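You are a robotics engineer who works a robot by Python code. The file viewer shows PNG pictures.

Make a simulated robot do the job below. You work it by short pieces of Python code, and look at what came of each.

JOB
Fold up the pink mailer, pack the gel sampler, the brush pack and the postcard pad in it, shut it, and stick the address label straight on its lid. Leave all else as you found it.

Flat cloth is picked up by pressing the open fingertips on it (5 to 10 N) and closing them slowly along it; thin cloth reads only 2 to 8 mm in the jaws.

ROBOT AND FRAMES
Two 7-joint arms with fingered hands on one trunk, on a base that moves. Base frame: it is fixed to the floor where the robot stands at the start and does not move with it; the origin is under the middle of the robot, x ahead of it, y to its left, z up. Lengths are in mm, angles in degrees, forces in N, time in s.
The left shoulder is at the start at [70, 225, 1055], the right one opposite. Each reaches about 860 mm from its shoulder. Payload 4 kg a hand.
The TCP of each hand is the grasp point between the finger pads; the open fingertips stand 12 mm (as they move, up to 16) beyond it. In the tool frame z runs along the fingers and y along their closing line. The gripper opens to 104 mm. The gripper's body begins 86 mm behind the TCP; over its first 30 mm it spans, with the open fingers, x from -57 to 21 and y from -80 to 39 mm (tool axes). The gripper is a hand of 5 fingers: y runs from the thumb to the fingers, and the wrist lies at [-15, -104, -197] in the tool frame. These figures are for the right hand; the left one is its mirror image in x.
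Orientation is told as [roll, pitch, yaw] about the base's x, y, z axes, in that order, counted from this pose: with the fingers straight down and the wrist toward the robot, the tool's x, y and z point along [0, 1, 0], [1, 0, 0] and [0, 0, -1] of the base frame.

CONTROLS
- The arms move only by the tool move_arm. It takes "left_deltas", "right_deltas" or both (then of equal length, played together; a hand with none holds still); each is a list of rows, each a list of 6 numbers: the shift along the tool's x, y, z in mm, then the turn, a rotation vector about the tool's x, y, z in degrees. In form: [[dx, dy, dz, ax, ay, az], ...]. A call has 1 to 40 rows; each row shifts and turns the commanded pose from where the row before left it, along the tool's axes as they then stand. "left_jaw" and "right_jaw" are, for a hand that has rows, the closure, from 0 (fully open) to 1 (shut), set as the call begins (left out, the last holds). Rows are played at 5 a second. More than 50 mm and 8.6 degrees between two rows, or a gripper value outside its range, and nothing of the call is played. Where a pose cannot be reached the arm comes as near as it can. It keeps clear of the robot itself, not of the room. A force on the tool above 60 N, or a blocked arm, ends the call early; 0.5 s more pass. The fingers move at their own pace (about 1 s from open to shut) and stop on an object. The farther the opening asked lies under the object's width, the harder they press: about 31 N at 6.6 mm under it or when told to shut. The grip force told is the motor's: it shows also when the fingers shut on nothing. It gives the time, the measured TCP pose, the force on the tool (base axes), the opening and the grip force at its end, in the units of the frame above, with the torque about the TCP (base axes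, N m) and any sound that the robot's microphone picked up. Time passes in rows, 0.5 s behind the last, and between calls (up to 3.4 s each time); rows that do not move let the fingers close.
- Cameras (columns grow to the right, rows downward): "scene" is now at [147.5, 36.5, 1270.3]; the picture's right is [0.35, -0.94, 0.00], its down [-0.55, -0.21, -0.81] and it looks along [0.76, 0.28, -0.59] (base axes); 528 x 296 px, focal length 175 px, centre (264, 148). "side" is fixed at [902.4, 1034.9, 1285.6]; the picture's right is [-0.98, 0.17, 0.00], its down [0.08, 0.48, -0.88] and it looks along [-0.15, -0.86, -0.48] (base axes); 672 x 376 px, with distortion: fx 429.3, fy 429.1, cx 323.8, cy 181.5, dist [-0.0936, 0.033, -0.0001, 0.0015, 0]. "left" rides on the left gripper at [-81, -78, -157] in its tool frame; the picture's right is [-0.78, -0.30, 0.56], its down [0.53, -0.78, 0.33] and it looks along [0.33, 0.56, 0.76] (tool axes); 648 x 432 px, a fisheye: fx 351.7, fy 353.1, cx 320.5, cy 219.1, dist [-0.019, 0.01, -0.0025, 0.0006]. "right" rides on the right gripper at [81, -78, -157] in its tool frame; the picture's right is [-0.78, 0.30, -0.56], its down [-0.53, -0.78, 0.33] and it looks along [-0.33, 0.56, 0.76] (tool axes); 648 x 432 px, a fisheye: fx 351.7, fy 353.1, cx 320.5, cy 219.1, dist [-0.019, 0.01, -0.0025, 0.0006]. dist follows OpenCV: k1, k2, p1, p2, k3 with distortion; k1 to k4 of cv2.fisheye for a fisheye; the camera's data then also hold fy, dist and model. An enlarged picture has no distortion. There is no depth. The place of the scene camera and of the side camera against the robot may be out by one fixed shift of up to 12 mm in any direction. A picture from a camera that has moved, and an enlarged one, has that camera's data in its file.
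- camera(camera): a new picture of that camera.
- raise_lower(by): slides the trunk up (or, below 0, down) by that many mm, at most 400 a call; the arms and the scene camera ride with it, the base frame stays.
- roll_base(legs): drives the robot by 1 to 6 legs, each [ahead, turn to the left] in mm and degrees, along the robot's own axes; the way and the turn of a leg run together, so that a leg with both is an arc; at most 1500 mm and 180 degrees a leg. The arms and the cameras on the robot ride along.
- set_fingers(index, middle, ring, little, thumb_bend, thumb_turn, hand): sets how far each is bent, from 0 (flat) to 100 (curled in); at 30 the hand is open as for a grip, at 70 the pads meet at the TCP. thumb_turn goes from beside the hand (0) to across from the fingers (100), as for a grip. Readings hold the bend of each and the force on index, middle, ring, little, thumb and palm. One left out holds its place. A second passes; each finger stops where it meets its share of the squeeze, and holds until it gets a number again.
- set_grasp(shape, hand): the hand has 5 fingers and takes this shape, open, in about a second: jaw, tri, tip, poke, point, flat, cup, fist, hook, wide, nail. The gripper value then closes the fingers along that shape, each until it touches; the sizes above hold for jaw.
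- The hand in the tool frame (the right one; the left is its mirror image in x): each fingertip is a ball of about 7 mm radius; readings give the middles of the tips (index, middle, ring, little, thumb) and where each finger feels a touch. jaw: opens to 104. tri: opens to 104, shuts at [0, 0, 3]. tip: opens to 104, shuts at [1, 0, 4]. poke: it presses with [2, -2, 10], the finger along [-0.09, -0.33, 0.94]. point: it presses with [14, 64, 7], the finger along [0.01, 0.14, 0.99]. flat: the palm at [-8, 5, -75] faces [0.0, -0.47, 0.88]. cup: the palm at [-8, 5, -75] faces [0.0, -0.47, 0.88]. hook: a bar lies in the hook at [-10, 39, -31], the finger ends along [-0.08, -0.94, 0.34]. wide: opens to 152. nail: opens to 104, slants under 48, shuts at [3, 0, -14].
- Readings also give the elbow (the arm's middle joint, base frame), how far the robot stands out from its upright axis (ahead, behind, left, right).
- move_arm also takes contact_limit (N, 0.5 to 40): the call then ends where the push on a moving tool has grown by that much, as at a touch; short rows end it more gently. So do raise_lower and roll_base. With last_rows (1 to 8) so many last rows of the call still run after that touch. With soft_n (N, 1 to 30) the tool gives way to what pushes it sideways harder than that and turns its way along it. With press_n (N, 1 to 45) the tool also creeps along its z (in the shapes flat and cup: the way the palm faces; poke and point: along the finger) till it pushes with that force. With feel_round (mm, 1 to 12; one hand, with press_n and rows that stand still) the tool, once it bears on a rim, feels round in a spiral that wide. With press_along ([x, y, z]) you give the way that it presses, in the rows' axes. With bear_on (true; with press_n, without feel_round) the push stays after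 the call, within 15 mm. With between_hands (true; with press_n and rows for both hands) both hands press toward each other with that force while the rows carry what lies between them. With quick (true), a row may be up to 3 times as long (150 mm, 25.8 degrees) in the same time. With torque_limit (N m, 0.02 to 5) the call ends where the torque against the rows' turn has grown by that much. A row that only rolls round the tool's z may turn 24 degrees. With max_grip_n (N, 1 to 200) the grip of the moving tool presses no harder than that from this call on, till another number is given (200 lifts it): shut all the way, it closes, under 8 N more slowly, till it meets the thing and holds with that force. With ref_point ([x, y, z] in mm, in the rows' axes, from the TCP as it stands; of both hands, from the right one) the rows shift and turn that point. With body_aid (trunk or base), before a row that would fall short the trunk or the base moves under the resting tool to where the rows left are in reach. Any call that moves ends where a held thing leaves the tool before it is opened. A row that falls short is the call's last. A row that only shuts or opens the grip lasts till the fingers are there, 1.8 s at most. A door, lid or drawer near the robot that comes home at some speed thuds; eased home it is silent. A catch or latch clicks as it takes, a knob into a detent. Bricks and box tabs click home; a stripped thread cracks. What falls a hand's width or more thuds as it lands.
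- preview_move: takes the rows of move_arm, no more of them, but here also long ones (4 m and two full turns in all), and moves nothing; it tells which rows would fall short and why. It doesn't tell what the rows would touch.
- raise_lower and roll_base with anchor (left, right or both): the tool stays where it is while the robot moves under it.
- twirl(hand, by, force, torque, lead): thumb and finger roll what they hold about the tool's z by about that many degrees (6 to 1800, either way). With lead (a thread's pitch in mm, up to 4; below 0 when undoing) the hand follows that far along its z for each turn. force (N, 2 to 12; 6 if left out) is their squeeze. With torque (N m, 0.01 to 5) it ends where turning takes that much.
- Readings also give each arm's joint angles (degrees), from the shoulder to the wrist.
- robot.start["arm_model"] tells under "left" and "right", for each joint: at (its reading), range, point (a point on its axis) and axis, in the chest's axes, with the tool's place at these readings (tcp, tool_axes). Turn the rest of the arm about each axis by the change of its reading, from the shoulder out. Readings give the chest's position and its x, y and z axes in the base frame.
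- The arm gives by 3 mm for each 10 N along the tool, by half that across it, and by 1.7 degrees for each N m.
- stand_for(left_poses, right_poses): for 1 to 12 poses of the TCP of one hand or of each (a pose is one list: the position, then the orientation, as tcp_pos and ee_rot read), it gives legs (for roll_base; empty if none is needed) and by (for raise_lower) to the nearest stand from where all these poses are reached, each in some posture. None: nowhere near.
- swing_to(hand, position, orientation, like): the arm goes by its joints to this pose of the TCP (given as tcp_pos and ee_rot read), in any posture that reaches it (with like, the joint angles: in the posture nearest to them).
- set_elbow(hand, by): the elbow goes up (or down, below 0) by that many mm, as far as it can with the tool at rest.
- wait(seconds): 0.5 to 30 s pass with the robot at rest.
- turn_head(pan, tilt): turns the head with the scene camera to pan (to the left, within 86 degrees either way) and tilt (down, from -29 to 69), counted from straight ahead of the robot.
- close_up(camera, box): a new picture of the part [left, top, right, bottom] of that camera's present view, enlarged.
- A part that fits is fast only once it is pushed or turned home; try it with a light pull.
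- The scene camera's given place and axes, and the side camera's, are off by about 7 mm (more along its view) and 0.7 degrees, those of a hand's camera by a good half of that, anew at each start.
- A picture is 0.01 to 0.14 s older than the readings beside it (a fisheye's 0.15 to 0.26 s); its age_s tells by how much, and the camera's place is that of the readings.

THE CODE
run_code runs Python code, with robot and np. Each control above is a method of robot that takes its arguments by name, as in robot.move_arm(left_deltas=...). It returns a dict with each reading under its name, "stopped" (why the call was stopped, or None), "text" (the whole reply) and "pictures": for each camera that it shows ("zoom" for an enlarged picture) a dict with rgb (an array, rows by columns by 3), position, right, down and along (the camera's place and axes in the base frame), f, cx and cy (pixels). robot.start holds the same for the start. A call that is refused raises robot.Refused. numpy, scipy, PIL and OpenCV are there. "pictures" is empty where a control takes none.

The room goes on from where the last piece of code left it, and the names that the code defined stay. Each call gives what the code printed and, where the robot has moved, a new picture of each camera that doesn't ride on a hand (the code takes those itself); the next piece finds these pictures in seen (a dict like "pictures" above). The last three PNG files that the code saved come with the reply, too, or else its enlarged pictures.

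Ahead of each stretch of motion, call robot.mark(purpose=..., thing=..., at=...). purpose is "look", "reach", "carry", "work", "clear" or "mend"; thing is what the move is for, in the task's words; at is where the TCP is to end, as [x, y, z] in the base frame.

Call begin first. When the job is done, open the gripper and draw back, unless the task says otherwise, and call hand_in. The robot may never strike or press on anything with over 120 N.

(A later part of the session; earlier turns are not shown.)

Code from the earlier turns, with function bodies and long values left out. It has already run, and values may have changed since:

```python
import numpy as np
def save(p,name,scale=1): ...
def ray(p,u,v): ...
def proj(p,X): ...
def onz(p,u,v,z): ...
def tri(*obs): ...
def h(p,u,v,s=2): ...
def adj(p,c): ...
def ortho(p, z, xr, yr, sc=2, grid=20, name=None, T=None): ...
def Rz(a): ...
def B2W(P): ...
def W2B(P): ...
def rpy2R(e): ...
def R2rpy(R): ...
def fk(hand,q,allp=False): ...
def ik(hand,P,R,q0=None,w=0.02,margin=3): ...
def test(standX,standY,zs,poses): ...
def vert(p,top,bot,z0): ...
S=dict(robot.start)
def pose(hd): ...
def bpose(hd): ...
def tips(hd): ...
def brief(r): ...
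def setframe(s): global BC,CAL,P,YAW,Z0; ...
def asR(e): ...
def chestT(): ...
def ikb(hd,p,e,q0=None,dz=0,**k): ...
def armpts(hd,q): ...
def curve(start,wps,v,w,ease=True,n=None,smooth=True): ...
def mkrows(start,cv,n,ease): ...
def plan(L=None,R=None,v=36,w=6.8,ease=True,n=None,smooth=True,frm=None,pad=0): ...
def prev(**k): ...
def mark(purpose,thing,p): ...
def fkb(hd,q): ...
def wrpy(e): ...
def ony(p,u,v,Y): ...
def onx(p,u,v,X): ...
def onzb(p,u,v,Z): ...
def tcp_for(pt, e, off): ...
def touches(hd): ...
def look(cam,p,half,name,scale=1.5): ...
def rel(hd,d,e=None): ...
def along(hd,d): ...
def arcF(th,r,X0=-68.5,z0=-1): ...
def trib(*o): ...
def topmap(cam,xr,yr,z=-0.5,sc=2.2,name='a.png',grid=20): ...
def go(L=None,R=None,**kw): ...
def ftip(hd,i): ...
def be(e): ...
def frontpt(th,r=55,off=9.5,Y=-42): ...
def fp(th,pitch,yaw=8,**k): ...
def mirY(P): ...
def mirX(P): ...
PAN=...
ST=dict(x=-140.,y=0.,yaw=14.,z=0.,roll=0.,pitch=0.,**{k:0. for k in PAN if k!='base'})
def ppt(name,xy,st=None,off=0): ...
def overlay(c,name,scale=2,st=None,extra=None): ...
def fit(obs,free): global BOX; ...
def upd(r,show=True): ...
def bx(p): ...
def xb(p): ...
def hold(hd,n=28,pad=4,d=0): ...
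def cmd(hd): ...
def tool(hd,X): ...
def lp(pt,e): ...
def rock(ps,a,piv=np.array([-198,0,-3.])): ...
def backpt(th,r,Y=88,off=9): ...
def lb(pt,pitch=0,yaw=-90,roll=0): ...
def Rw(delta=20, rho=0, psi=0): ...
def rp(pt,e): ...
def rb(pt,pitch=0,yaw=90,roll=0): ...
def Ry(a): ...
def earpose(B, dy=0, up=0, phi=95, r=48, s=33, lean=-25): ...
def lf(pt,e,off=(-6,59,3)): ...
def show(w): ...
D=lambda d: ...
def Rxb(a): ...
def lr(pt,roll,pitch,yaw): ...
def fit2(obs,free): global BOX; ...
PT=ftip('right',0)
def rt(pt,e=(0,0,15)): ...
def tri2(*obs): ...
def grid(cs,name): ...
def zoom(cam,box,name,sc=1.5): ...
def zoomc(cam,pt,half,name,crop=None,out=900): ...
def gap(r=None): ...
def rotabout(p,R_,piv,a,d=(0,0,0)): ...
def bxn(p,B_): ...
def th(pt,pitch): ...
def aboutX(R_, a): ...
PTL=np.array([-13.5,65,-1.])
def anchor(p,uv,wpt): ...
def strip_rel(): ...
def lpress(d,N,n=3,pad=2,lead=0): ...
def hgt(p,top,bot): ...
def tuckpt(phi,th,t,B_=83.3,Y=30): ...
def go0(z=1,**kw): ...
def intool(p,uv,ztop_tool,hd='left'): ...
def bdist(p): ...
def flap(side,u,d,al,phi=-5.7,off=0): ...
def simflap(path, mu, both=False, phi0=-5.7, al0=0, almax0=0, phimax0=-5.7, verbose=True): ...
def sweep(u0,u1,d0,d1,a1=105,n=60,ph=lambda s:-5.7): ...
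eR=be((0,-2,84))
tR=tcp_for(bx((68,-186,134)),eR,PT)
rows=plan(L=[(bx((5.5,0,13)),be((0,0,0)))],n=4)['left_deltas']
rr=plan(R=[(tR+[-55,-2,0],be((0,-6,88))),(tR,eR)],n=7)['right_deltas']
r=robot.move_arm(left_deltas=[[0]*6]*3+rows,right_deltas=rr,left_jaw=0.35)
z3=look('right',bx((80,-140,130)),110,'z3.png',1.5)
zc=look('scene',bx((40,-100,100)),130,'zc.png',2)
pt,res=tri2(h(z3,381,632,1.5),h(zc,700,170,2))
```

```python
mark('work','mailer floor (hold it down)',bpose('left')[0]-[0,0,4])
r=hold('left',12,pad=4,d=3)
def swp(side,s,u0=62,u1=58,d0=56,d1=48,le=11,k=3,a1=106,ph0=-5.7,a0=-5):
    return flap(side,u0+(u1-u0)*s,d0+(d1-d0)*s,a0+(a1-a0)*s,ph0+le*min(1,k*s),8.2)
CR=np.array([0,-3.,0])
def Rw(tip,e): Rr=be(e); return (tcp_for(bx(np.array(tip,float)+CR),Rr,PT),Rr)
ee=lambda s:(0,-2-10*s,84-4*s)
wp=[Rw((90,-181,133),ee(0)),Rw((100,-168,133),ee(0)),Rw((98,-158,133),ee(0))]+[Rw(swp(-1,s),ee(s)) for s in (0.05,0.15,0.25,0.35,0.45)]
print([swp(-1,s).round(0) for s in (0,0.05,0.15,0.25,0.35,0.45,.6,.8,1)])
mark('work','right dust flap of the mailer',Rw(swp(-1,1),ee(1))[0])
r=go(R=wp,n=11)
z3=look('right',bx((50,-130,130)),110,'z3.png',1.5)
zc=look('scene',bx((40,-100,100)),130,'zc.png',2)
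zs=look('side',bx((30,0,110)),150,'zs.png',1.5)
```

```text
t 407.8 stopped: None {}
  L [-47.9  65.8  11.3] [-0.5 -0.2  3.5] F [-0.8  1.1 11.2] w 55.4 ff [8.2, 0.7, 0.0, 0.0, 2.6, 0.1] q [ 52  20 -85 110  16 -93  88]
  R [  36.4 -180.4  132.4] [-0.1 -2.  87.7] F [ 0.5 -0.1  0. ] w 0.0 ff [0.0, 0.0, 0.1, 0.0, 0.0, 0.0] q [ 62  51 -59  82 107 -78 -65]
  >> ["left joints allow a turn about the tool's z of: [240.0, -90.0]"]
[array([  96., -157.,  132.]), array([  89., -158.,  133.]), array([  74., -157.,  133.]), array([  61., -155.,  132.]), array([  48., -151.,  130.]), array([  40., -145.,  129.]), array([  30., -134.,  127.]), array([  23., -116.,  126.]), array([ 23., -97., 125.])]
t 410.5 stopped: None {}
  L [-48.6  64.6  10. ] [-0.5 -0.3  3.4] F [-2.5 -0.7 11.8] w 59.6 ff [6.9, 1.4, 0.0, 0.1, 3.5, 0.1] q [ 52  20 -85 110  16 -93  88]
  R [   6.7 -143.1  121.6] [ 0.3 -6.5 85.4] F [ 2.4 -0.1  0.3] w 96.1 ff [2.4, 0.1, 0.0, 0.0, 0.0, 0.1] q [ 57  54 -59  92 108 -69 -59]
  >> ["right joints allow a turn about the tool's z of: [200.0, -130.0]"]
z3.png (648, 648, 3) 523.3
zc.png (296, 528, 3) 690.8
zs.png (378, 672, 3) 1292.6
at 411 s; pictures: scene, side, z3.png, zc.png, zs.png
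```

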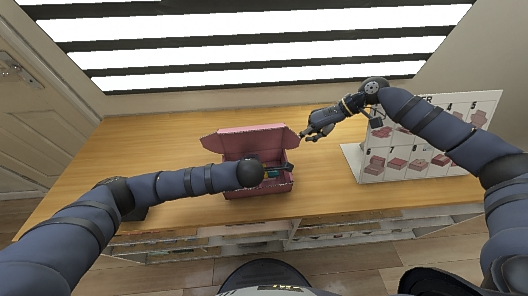

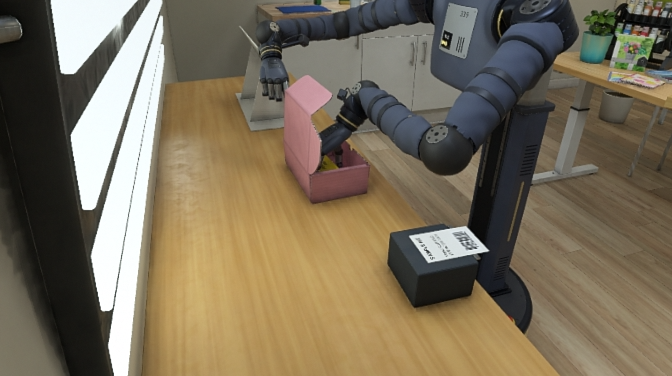

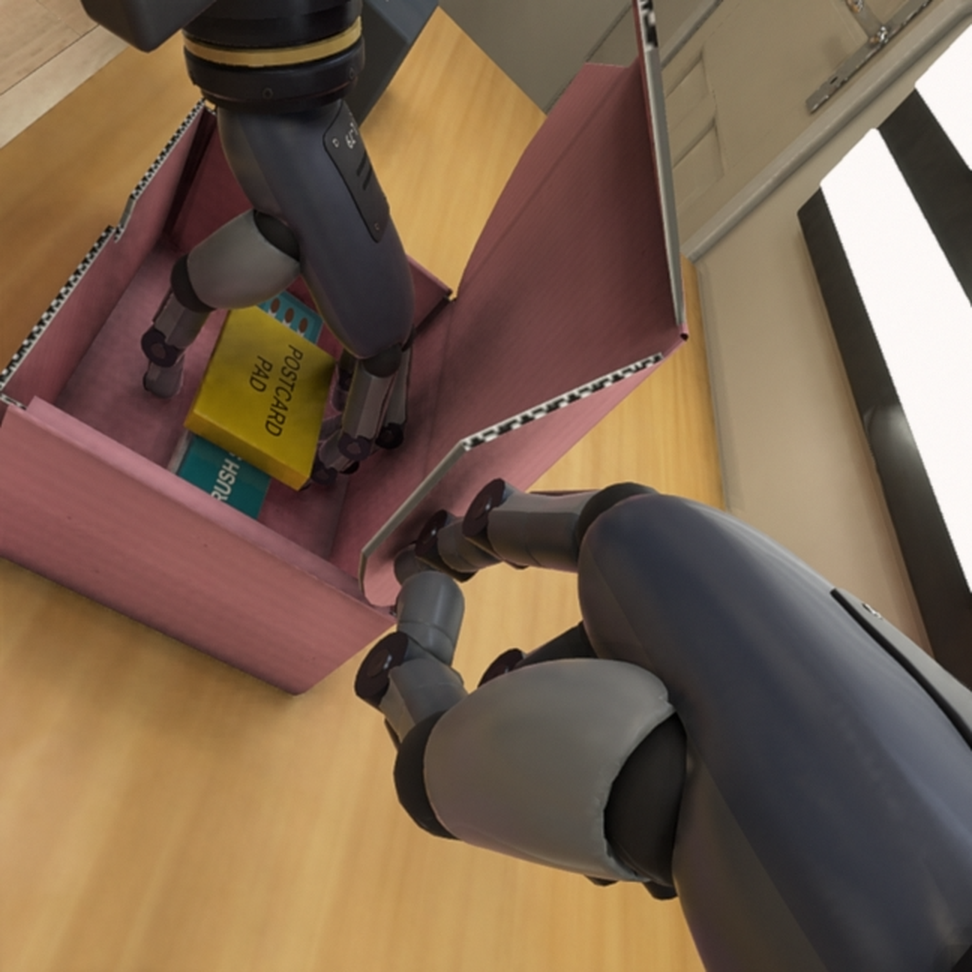

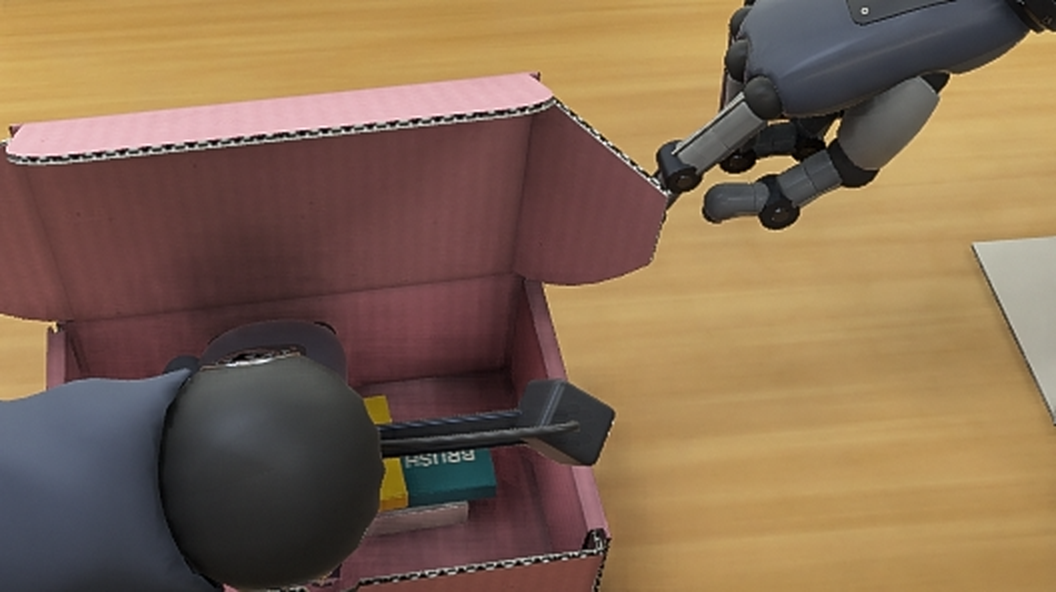

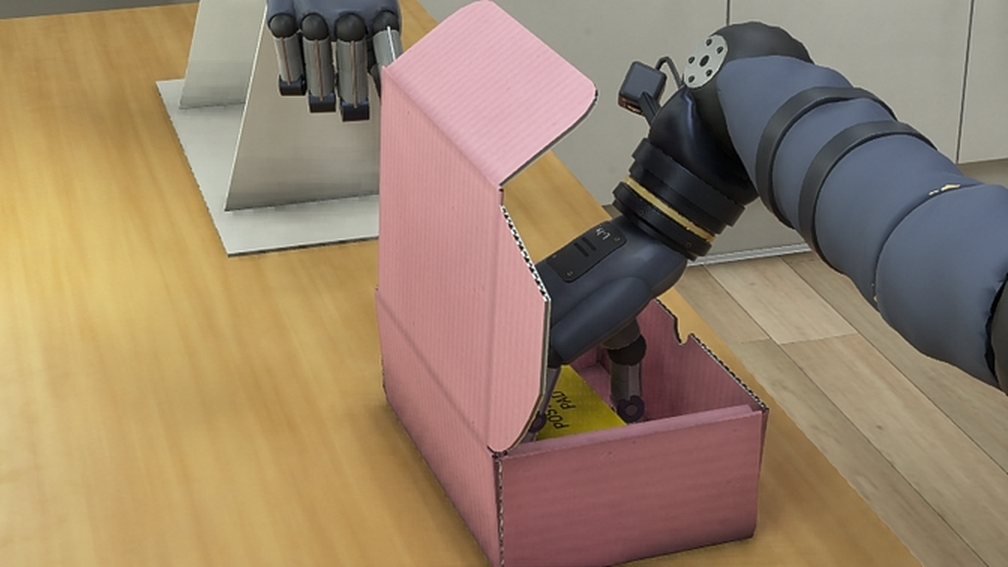

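```python
print(PAN['dR'])
ST['dR']=40; ST['lid']=10
fit2([('dR',(246,-165),h(z3,463,446,1.5)),('dR',(200,-165),h(z3,364,553,1.5)),('dR',(246,-165),h(zc,667,194,2)),('dR',(200,-165),h(zc,653,262,2)),('lid',(276,-102),h(z3,684,337,1.5)),('lid',(276,102),h(zs,499,192,1.5),-2.4),('lid',(276,-102),h(zs,382,68,1.5),-2.4),('dL',(246,165),h(zs,549,301,1.5))],['lid','dR','dL'])
phi=ST['B']+ST['lid']-90; print('phi',phi)
def rel(side,c,al,phi):
    o=flap(side,0,0,al,phi); return np.round([(c-o)@(flap(side,1,0,al,phi)-o),(c-o)@(flap(side,0,1,al,phi)-o),(c-o)@(flap(side,0,0,al,phi,1)-o)],1)
print(rel(-1,xb(tips('right')[0]),ST['dR'],phi), S['right_touch'] if 'right_touch' in S else None)
```

```text
('lid', (0, -102), (-1, 0, 0), [(144, -102), (146, -114), (152, -126), (162, -137), (178, -150), (200, -165), (246, -165), (270, -102)])
{'lid': 12.4, 'dR': 43.0, 'dL': 1.0} res [2.5 4.1 4.3 3.6 2.2 0.9 0.7 0.6]
phi 5.725156298579876
[60.2 52.4 10.9] [[18.8, 66.3, 5.3], None, None, None, None]
at 411 s; pictures: none, as the robot has not moved
```

```python
r=go(R=[Rw(swp(-1,s),ee(s)) for s in (0.55,0.65,0.75,0.85,0.93,1.0)],n=6)
z3=look('right',bx((40,-110,130)),110,'z3.png',1.5)
zc=look('scene',bx((40,-100,100)),130,'zc.png',2)
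zs=look('side',bx((30,0,110)),150,'zs.png',1.5)
```

```text
t 412.3 stopped: None {}
  L [-48.6  64.5  10. ] [-0.5 -0.3  3.4] F [-1.5 -0.6 11.6] w 59.9 ff [7.1, 1.7, 0.0, 0.1, 2.8, 0.0] q [ 52  20 -85 110  16 -93  88]
  R [-18.1 -96.3 112. ] [ -0.4 -12.1  83.5] F [-0.4 -2.4 -0.3] w 0.1 ff [1.7, 0.0, 0.1, 0.0, 0.0, 0.0] q [ 52  55 -59 100 108 -59 -55]
  >> ["right joints allow a turn about the tool's z of: [190.0, -140.0]"]
z3.png (648, 648, 3) 490.2
zc.png (296, 528, 3) 691.7
zs.png (378, 672, 3) 1292.6
at 412 s; pictures: scene, side, z3.png, zc.png, zs.png
```

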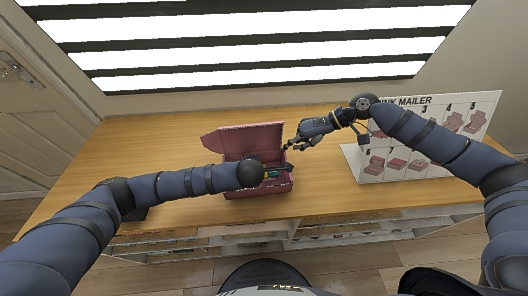

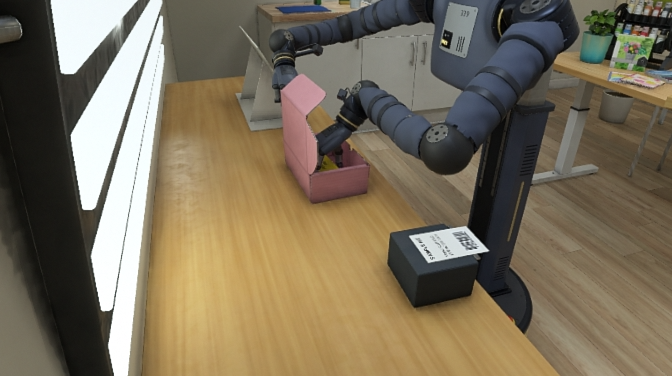

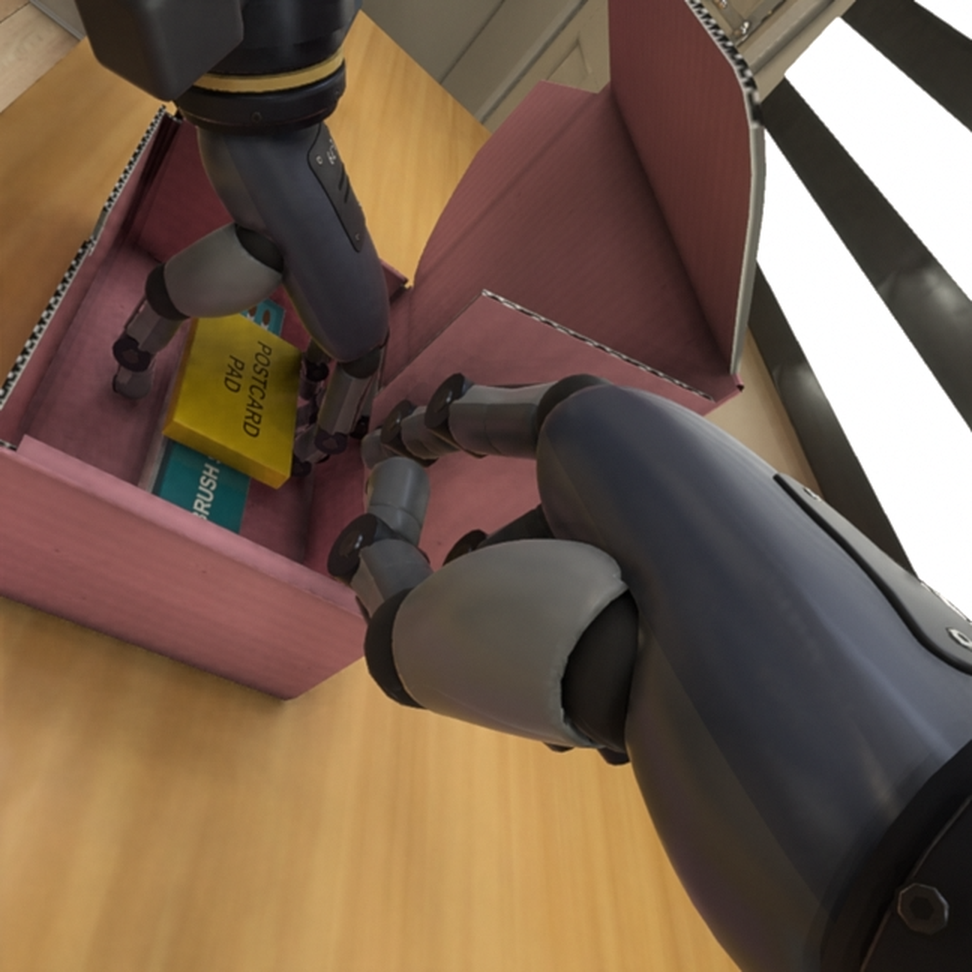

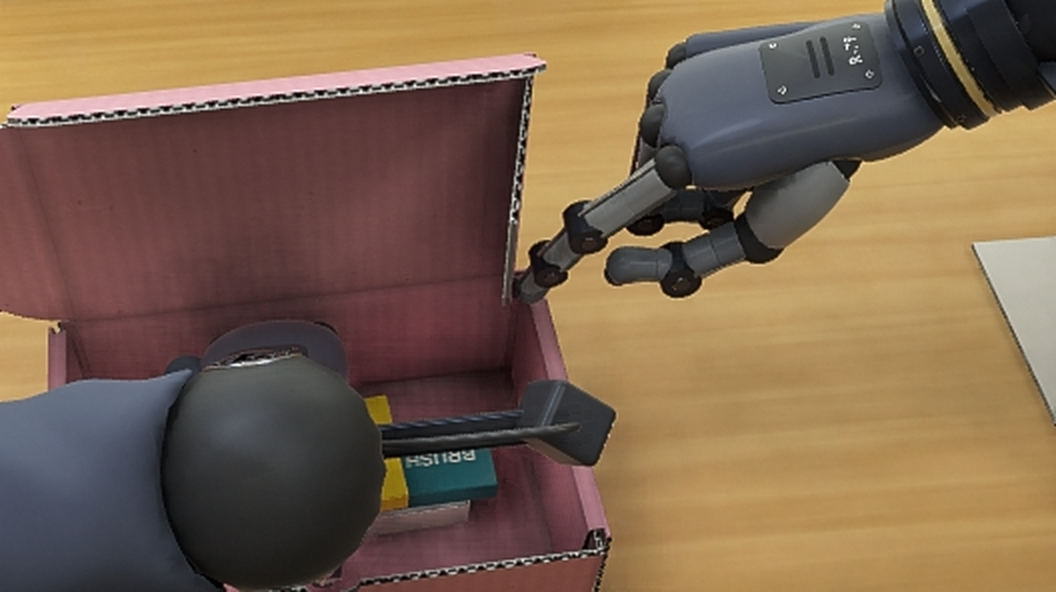

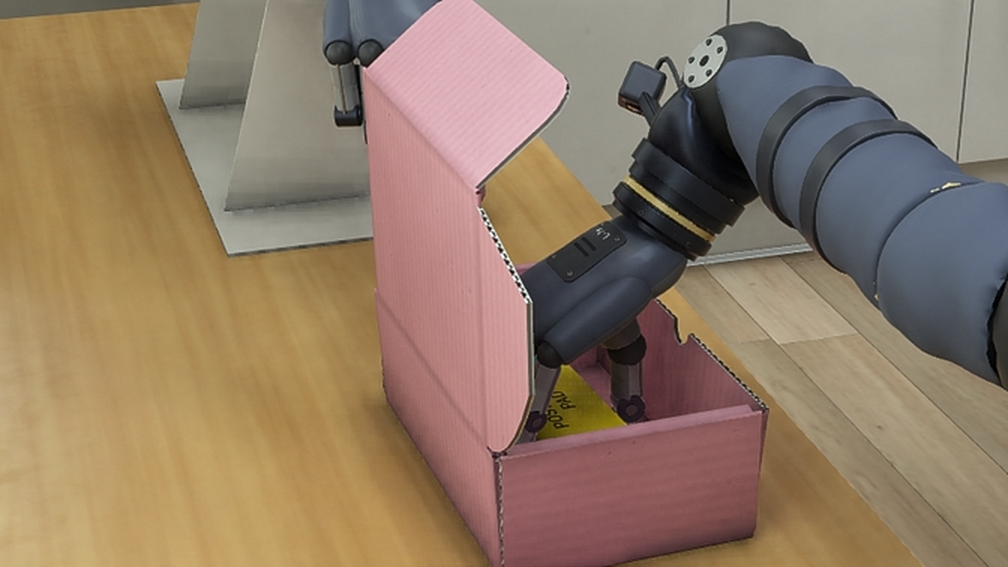

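```python
ST['dR']=100
fit2([('dR',(246,-165),h(z3,485,292,1.5),-1.2),('dR',(200,-165),h(z3,382,388,1.5),-2.4),('dR',(246,-165),h(zc,512,222,2),-1.2),('dR',(200,-165),h(zc,506,302,2),-1.2),('lid',(276,-102),h(z3,741,385,1.5)),('lid',(276,102),h(zs,476,192,1.5),-2.4),('lid',(276,-102),h(zs,363,69,1.5),-2.4),('dL',(246,165),h(zs,530,301,1.5))],['lid','dR','dL'])
phi=ST['B']+ST['lid']-90; print('phi',phi)
print(rel(-1,xb(tips('right')[0]),ST['dR'],phi), xb(tips('right')[0]), S.get('right_touch'))
```

```text
{'lid': 7.5, 'dR': 109.1, 'dL': 1.2} res [2.4 5.5 3.6 2.2 1.3 0.6 1.5 1.3]
phi 0.7513348524841206
[53.8 51.9 14.8] [ 22.02 -98.97 124.87] [[11.5, 70.7, 5.1], None, None, None, None]
at 412 s; pictures: none, as the robot has not moved
```

```python
def Lw(tip,e): Rr=be(e); return (tcp_for(bx(np.array(tip,float)),Rr,PTL),Rr)
mark('clear','right dust flap of the mailer',Rw((0,-148,126),(0,-6,72))[0])
r=go(R=[Rw(flap(-1,58,54,85,1,10),(0,-11,80)),Rw(flap(-1,58,58,62,1,11),(0,-9,80)),Rw((24,-150,128),(0,-8,78)),Rw((0,-146,126),(0,-6,72))],n=5)
LW=[(bx((1,0,48)),be((0,0,0))),(bx((-10,12,90)),be((0,-3,0))),(bx((-30,70,104)),be((0,-4,-2))),(bx((-35,175,112)),be((0,-3,-14))),(bx((-8,245,126)),be((0,-2,-52))),Lw((62,188,134),(0,-2,-84))]
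RW=[Rw((-8,-135,124),(0,-3,62)),Rw((-14,-105,118),(0,2,48)),Rw((-8,-50,98),(0,8,33)),Rw((4,-4,70),(0,10,25)),Rw((5,-2,53),(0,10,25))]
dl=plan(L=LW,n=19)['left_deltas']; dr=plan(R=RW,n=12)['right_deltas']
dr=[[0]*6]*(len(dl)-len(dr))+dr
print(len(dl),robot.preview_move(left_deltas=dl,right_deltas=dr)['text'])
zc=look('scene',bx((40,-60,100)),150,'zc.png',2)
z3=look('right',bx((40,-110,130)),110,'z3.png',1.5)
```

```text
t 414.0 stopped: None {}
  L [-48.6  64.7  10. ] [-0.5 -0.3  3.4] F [-1.4 -0.8 11.7] w 60.3 ff [6.6, 1.2, 0.0, 0.1, 3.8, 0.1] q [ 52  20 -85 110  16 -93  88]
  R [ -47.4 -148.5  119.1] [ 0.  -5.9 75.9] F [ 0.6  0.  -0.6] w 0.1 ff [0.0, 0.1, 0.1, 0.0, 0.0, 0.0] q [ 51  66 -58 109 103 -58 -46]
  >> ["right joints allow a turn about the tool's z of: [180.0, -160.0]"]
19 every row is in reach
left fingertips at the last pose, as now bent (base frame): [[764.0, 306.0, 887.0], [782.0, 306.0, 888.0], [798.0, 310.0, 890.0], [812.0, 315.0, 903.0], [749.0, 377.0, 887.0]]
right fingertips at the last pose, as now bent (base frame): [[751.0, 75.0, 816.0], [717.0, 21.0, 884.0], [724.0, 8.0, 891.0], [732.0, -2.0, 895.0], [727.0, 63.0, 848.0]]
zc.png (296, 528, 3) 593.3
z3.png (648, 648, 3) 590.1
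at 414 s; pictures: scene, side, zc.png, z3.png
```

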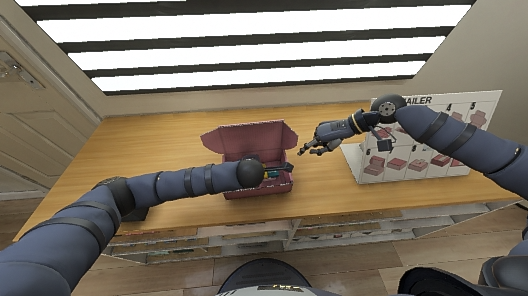

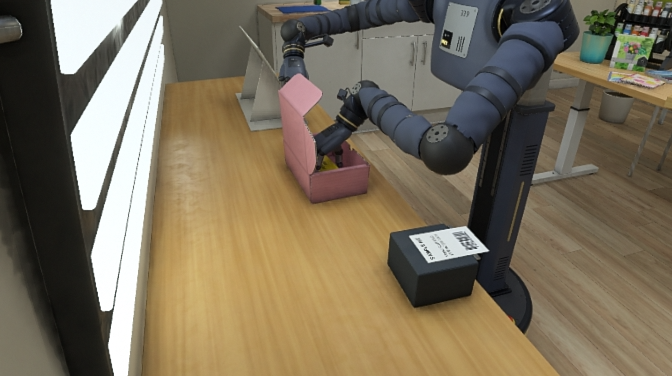

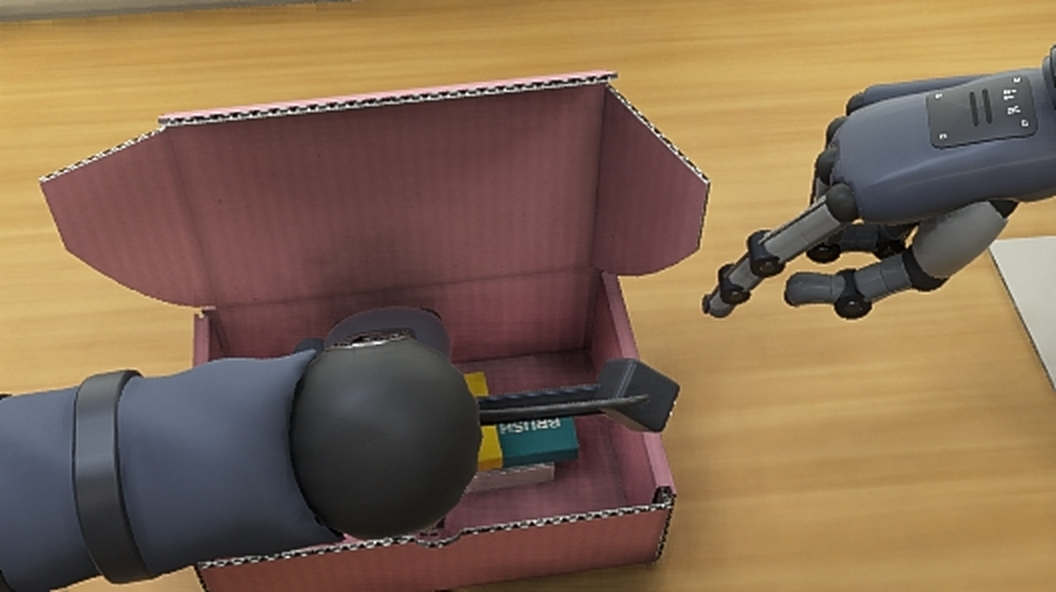

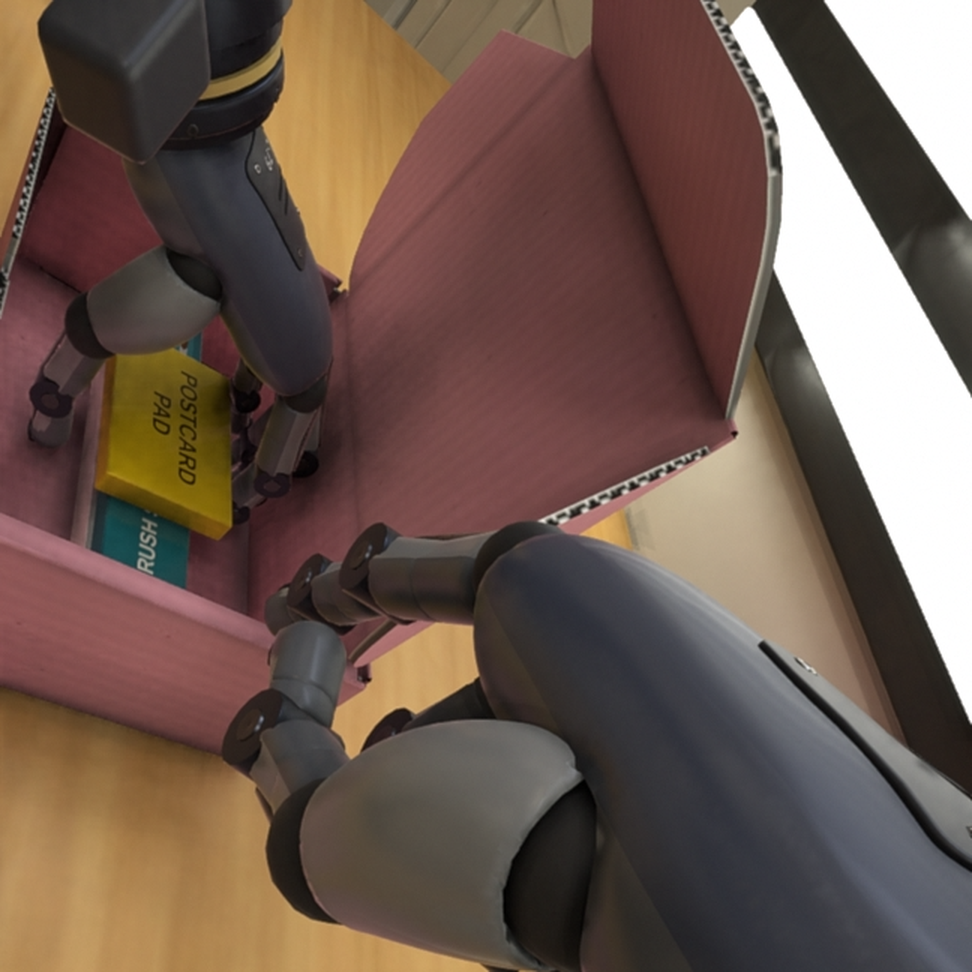

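```python
RW=[Rw((-14,-135,124),(0,-3,62)),Rw((-24,-105,118),(0,2,47)),Rw((-18,-52,100),(0,8,31)),Rw((2,-6,72),(0,10,25)),Rw((5,-2,53),(0,10,25))]
dl=plan(L=LW,n=19,frm={'left':cmd('left')})['left_deltas']; dr=plan(R=RW,n=12)['right_deltas']
dr=[[0]*6]*(len(dl)-len(dr))+dr
mark('reach','left dust flap of the mailer (right finger to hold the box)',LW[-1][0])
r=robot.move_arm(left_deltas=dl,right_deltas=dr); upd(r)
r=robot.set_grasp(shape='point',hand='left'); upd(r)
print(xb(tips('left')).round(1)); print(xb(tips('right')).round(1))
zc=look('scene',bx((30,40,90)),150,'zc.png',2)
z3=look('right',bx((5,0,50)),100,'z3.png',1.5)
zb=look('left',bx((70,130,130)),110,'zb.png',1.5)
```

```text
t 418.3 stopped: None {}
  L [  1.1 321.6 134. ] [ -0.7  -1.6 -80.4] F [ 0.  -0.4  0.1] w 66.1 ff [0.1, 0.0, 0.0, 0.0, 0.1, 0.1] q [ 66  62 -70  95 111 -66 -56]
  R [-92.   17.2  62.2] [ 0.1 10.2 28.2] F [ 0.1  0.8 -0.6] w 0.1 ff [0.0, 0.0, 0.0, 0.0, 0.1, 0.0] q [ 53  34 -74 122  40 -84  52]
t 419.9 stopped: None {}
  L [  0.7 322.  133.9] [ -0.7  -1.4 -80.2] F [-0.2  0.3 -0.1] w 96.2 ff [0.0, 0.1, 0.0, 0.1, 0.1, 0.0] q [ 66  62 -70  95 111 -66 -56]
  R [-92.3  17.   62.3] [ 0.1 10.2 28.2] F [-0.6  0.2  0.4] w 0.1 ff [0.0, 0.0, 0.0, 0.0, 0.0, 0.1] q [ 53  34 -74 123  40 -84  52]
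[[ 62.7 188.8 137.4]
 [ 78.4 263.1 188.1]
 [ 93.6 268.8 189.9]
 [106.9 269.1 193.6]
 [ 55.7 219.7 162. ]]
[[  8.6  -5.8  50.9]
 [-34.7 -52.9 119.7]
 [-29.5 -67.2 125.7]
 [-25.2 -77.5 130.2]
 [-17.3 -13.   83.4]]
zc.png (296, 528, 3) 592.0
z3.png (648, 648, 3) 561.9
zb.png (648, 648, 3) 623.0
at 420 s; pictures: scene, side, zc.png, z3.png, zb.png
```

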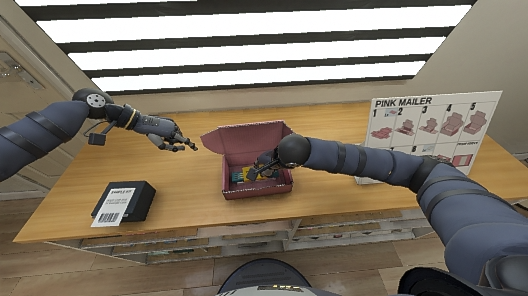

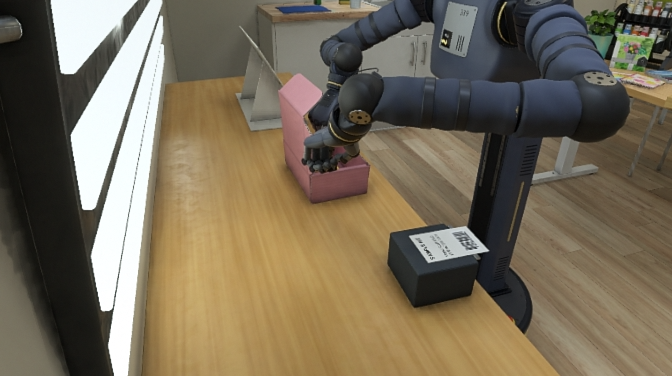

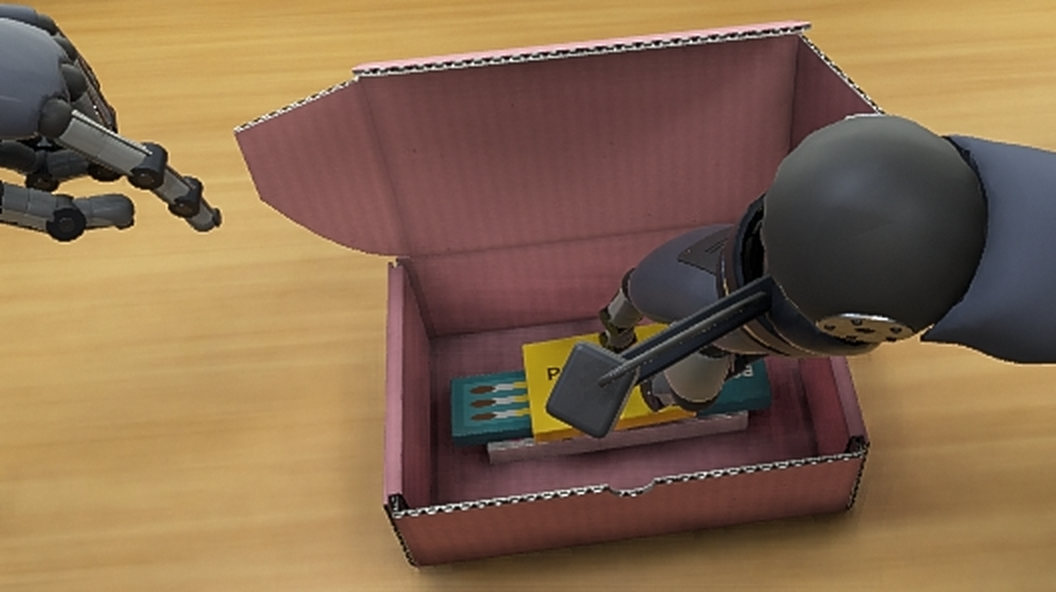

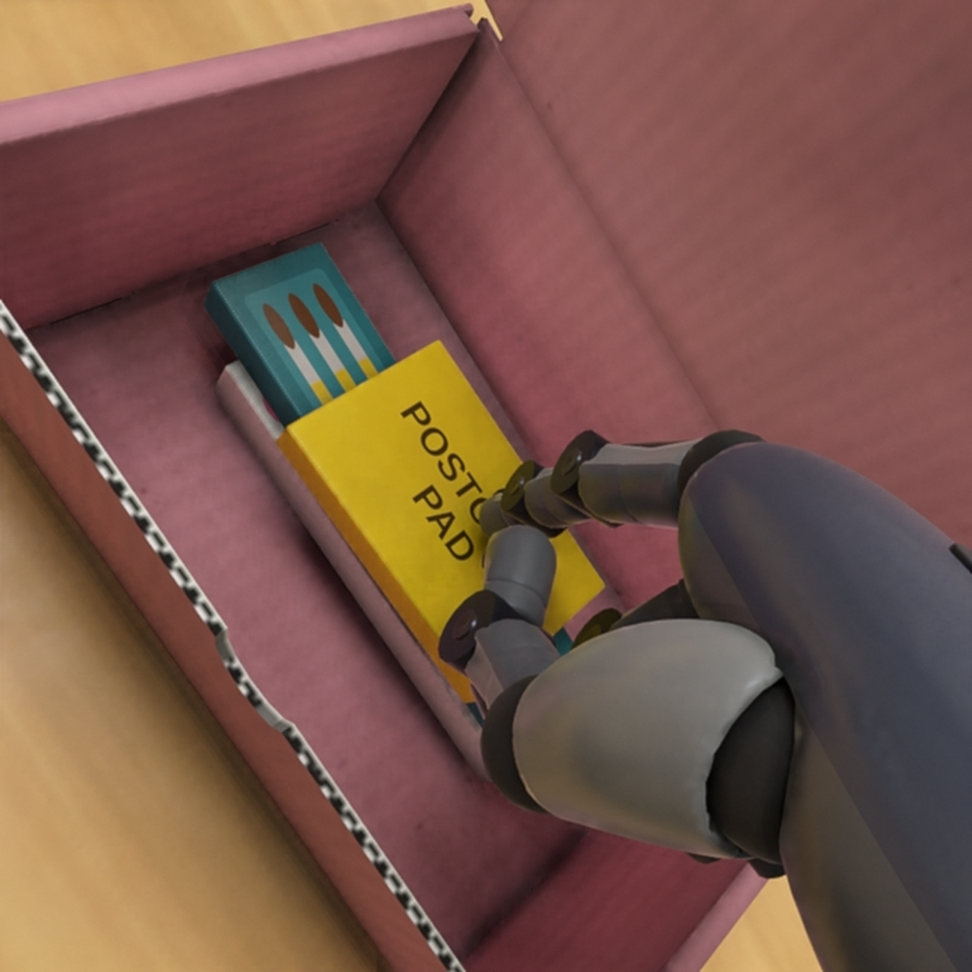

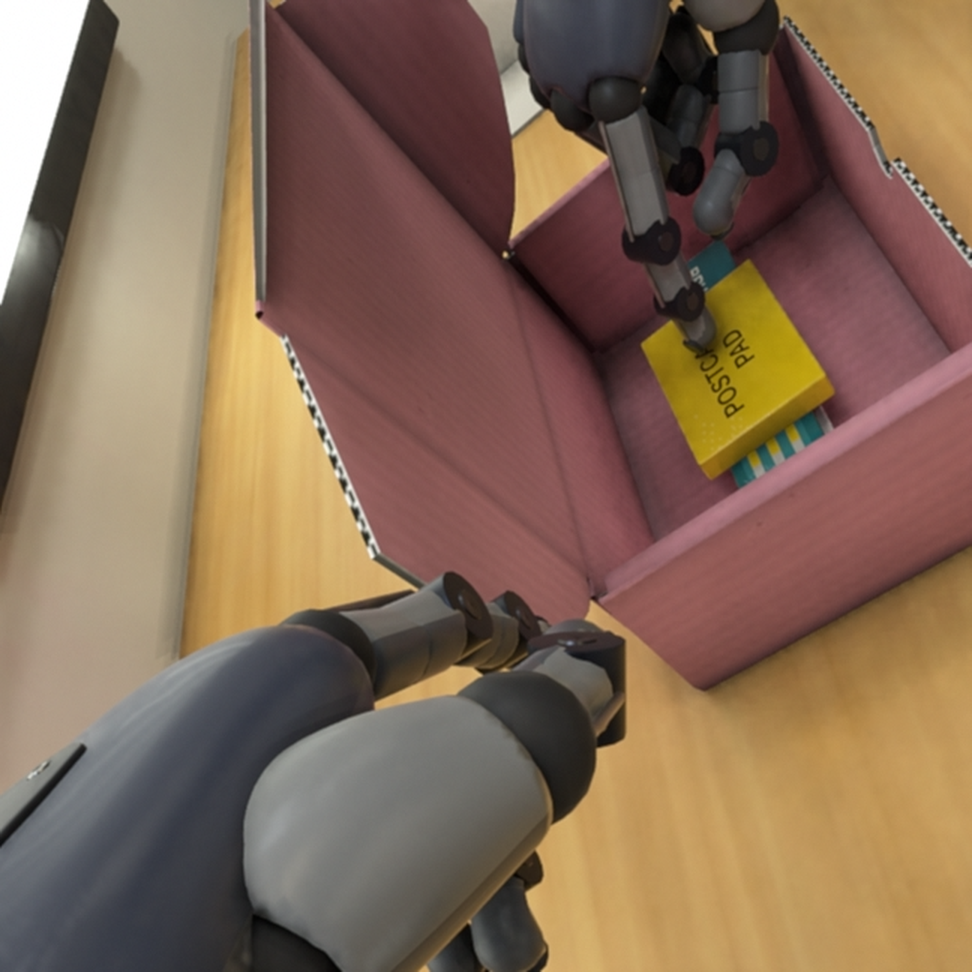

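```python
pt,res=tri2(h(zb,376,556,1.5),h(zc,236,133,2)); print(xb(pt).round(1),res,'model',flap(1,103.5,63,1,0).round(1))
pt,res=tri2(h(zb,286,337,1.5),h(zc,355,80,2)); print(xb(pt).round(1),res,'model',flap(1,127.5,0,1,0).round(1))
print('L tip in scene',[xb(onzb(*h(zc,206,219,2),z)).round(1) for z in(135,137.4,140)])
pt,res=tri2(h(zb,700,333,1.5),h(z3,495,515,1.5)); print('R tip',xb(pt).round(1),res)
print([xb(onzb(*h(z3,*uv,1.5),39)).round(1) for uv in[(441,340),(286,428),(604,584)]],[xb(onzb(*h(zb,*uv,1.5),39)).round(1) for uv in[(641,343),(700,465),(830,383),(751,260)]])
```

```text
[ 79.7 163.2 176.8] [0.3, 0.3] model [ 75.5 165.  175.3]
[ 81.2 103.9 200. ] [0.9, 0.9] model [ 76.6 102.  199.3]
L tip in scene [array([ 66.1, 188.1, 135. ]), array([ 64.1, 187.1, 137.4]), array([ 61.8, 186.1, 140. ])]
R tip [ 8.8 -0.  53. ] [2.5, 2.5]
[array([32.1, 48. , 39. ]), array([-22.2,  46. ,  39. ]), array([ 34.8, -33.9,  39. ])] [array([ 36.6, -41.1,  39. ]), array([32.9, 44.4, 39. ]), array([-21. ,  46.8,  39. ]), array([-17.8, -41.2,  39. ])]
at 420 s; pictures: none, as the robot has not moved
```

```python
mark('work','mailer (hold it down through the stack)',bpose('right')[0]-[0,0,6])
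r=hold('right',11,pad=4,d=4)
el=lambda s:(0,-2-10*s,-84+4*s)
sl=lambda s:swp(1,s,le=7.5,ph0=-2.2,a1=107,d0=55)
wp=[Lw((86,183,133),el(0)),Lw((97,169,133),el(0)),Lw((94,157,133),el(0))]+[Lw(sl(s),el(s)) for s in (0.05,0.15,0.25,0.35,0.45)]
mark('work','left dust flap of the mailer',Lw(sl(1),el(1))[0])
r=go(L=wp,n=11)
print(xb(tips('left')[0]).round(1),xb(tips('right')[0]).round(1))
zc=look('scene',bx((30,40,90)),150,'zc.png',2)
z3=look('right',bx((40,80,100)),120,'z3.png',1.5)
zb=look('left',bx((50,130,130)),110,'zb.png',1.5)
```

```text
t 421.1 stopped: None {}
  L [ -0.1 320.9 134.2] [ -0.7  -1.4 -80.2] F [-1.  -0.2 -0.4] w 96.2 ff [0.0, 0.0, 0.0, 0.0, 0.0, 0.0] q [ 66  62 -70  95 111 -66 -56]
  R [-91.   19.6  55.8] [ 0.4  8.8 28.4] F [-1.7 -1.7  9.6] w 0.1 ff [9.7, 0.0, 0.0, 0.1, 0.0, 0.0] q [ 52  34 -74 122  37 -82  52]
  >> ["right joints allow a turn about the tool's z of: [110.0, -220.0]"]
t 423.7 stopped: None {}
  L [-20.1 279.8 119.4] [  0.4  -7.  -79.1] F [ 1.6  1.3 -0.3] w 96.2 ff [2.0, 0.1, 0.0, 0.0, 0.0, 0.0] q [ 63  64 -71 103 111 -56 -53]
  R [-90.6  19.9  55.6] [ 0.2  8.7 28.2] F [-2.3 -1.5 10.8] w 96.1 ff [10.6, 0.0, 0.0, 0.0, 0.0, 0.0] q [ 52  34 -74 123  38 -82  52]
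  >> ["left joints allow a turn about the tool's z of: [150.0, -180.0]"]
[ 41.1 150.1 126.7] [10.8 -2.8 45.8]
zc.png (296, 528, 3) 590.0
z3.png (648, 648, 3) 424.7
zb.png (648, 648, 3) 548.6
at 424 s; pictures: scene, side, zc.png, z3.png, zb.png
```

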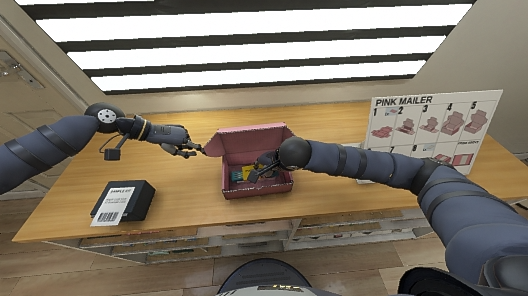

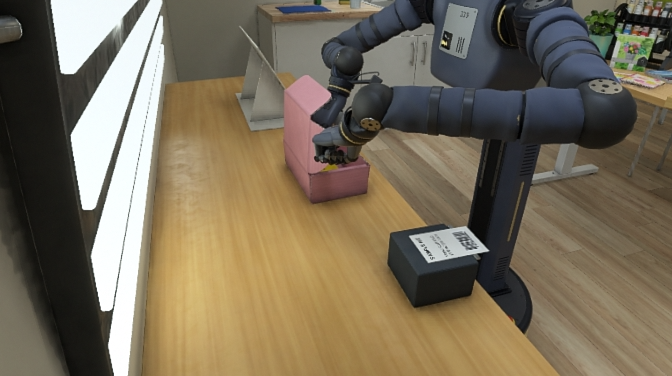

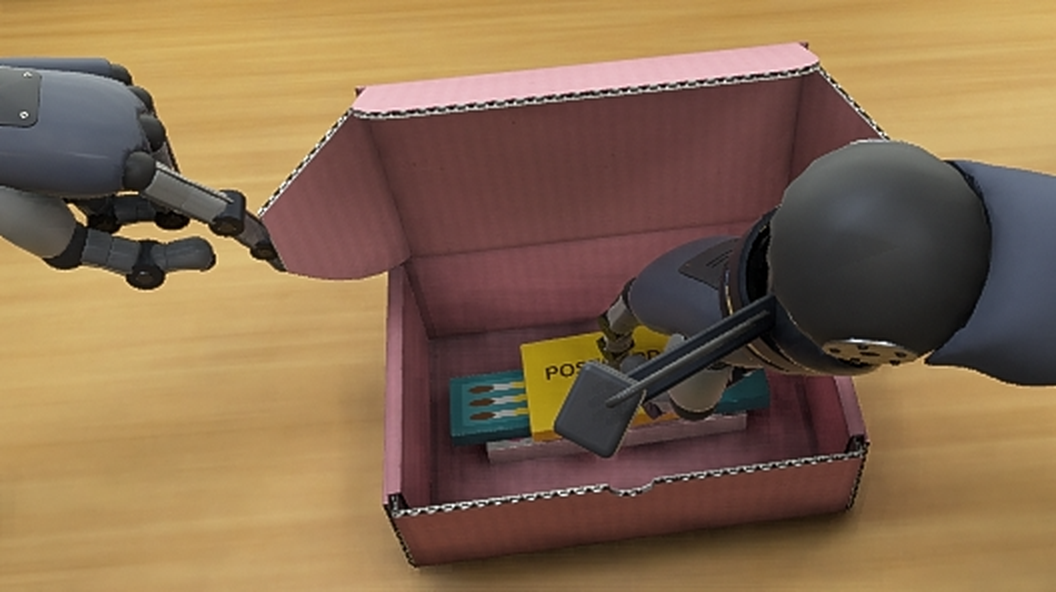

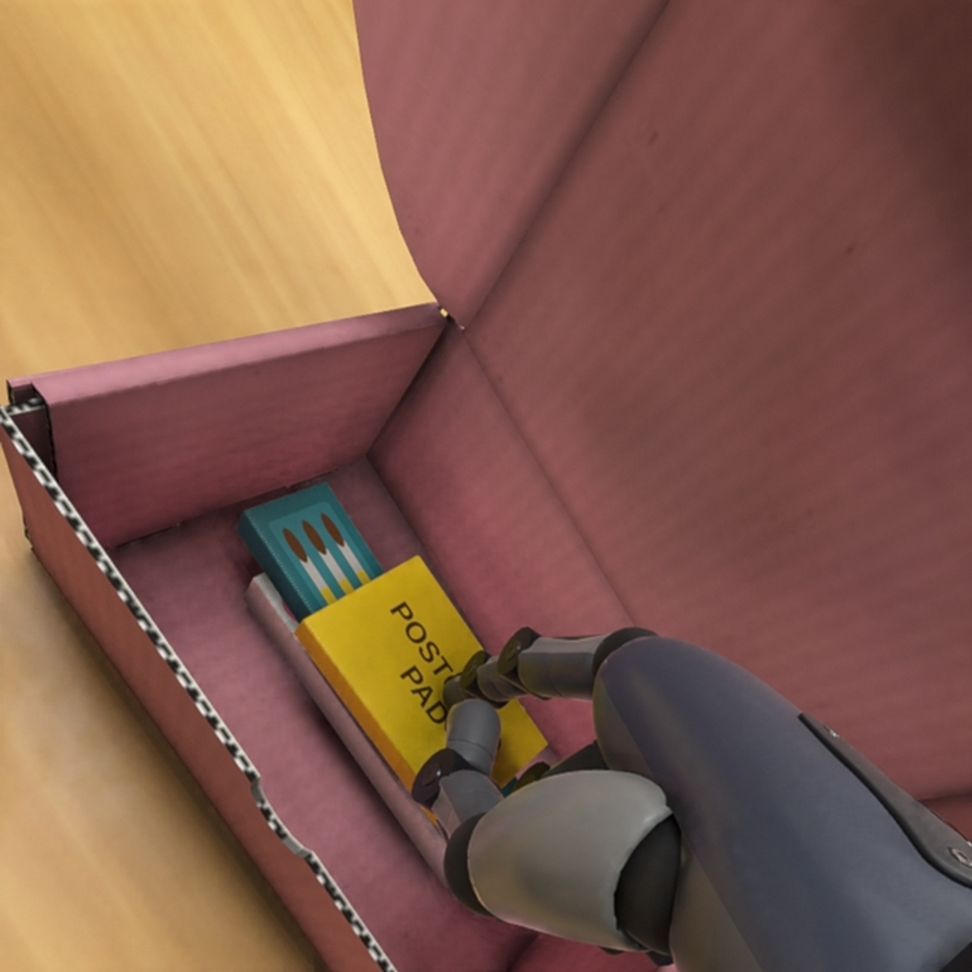

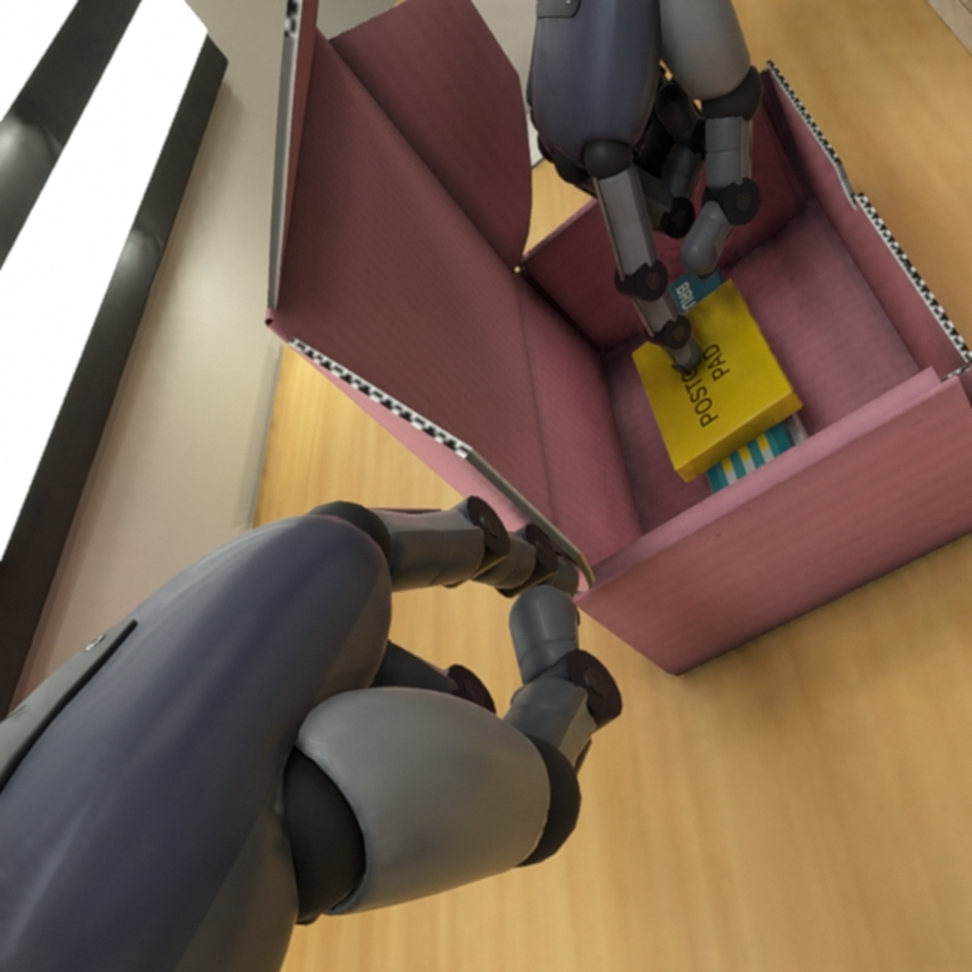

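```python
ST['dL']=45; ST['lid']=10
fit2([('dL',(246,165),h(zb,467,452,1.5),-1.2),('dL',(246,165),h(zc,260,215,2),-1.2),('dL',(200,165),h(zc,286,270,2),-1.2),('lid',(276,102),h(zb,269,322,1.5),-1.2),('lid',(276,102),h(zc,358,89,2),-1.2),('lid',(276,-102),h(zc,808,44,2),-1.2)],['lid','dL'])
phi=ST['B']+ST['lid']-90; print('phi',phi)
print(rel(1,xb(tips('left')[0]),ST['dL'],phi), sl(0.45).round(1), S['left_fingertips'][0], S.get('left_touch'))
```

```text
{'lid': 10.7, 'dL': 39.6} res [2.6 1.7 2.1 5.5 2.1 1.1]
phi 3.991939356843943
[57.3 57.2  6.3] [ 40.  144.2 128.9] [-13.3, 62.3, 0.2] [[-16.2, 67.8, 6.6], None, None, None, None]
at 424 s; pictures: none, as the robot has not moved
```

```python
PTL=np.array([-13.3,62.4,0.2])
sl=lambda s:swp(1,s,le=6.5,ph0=-2.2,a1=108,d0=55,d1=46,u0=63,u1=60)
r=go(L=[Lw(sl(s),el(s)) for s in (0.55,0.65,0.75,0.85,0.93,1.0)],n=6)
print(xb(tips('left')[0]).round(1),sl(1).round(1))
zc=look('scene',bx((30,40,90)),150,'zc.png',2)
z3=look('right',bx((40,80,100)),120,'z3.png',1.5)
zb=look('left',bx((40,110,130)),110,'zb.png',1.5)
```

```text
t 425.3 stopped: None {}
  L [-37.  222.6 114.8] [  0.1 -11.5 -76.5] F [0.2 1.8 0.3] w 96.2 ff [1.7, 0.0, 0.1, 0.1, 0.1, 0.1] q [ 61  62 -73 109 106 -46 -44]
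  R [-90.6  19.9  55.6] [ 0.3  8.5 28.3] F [-1.7 -2.  11.3] w 0.1 ff [11.2, 0.1, 0.1, 0.1, 0.0, 0.0] q [ 52  34 -74 123  38 -82  52]
  >> ["left joints allow a turn about the tool's z of: [160.0, -170.0]"]
[ 22.8  94.4 128.3] [ 25.9  95.6 128.2]
zc.png (296, 528, 3) 591.3
z3.png (648, 648, 3) 425.5
zb.png (648, 648, 3) 502.1
at 425 s; pictures: scene, side, zc.png, z3.png, zb.png
```

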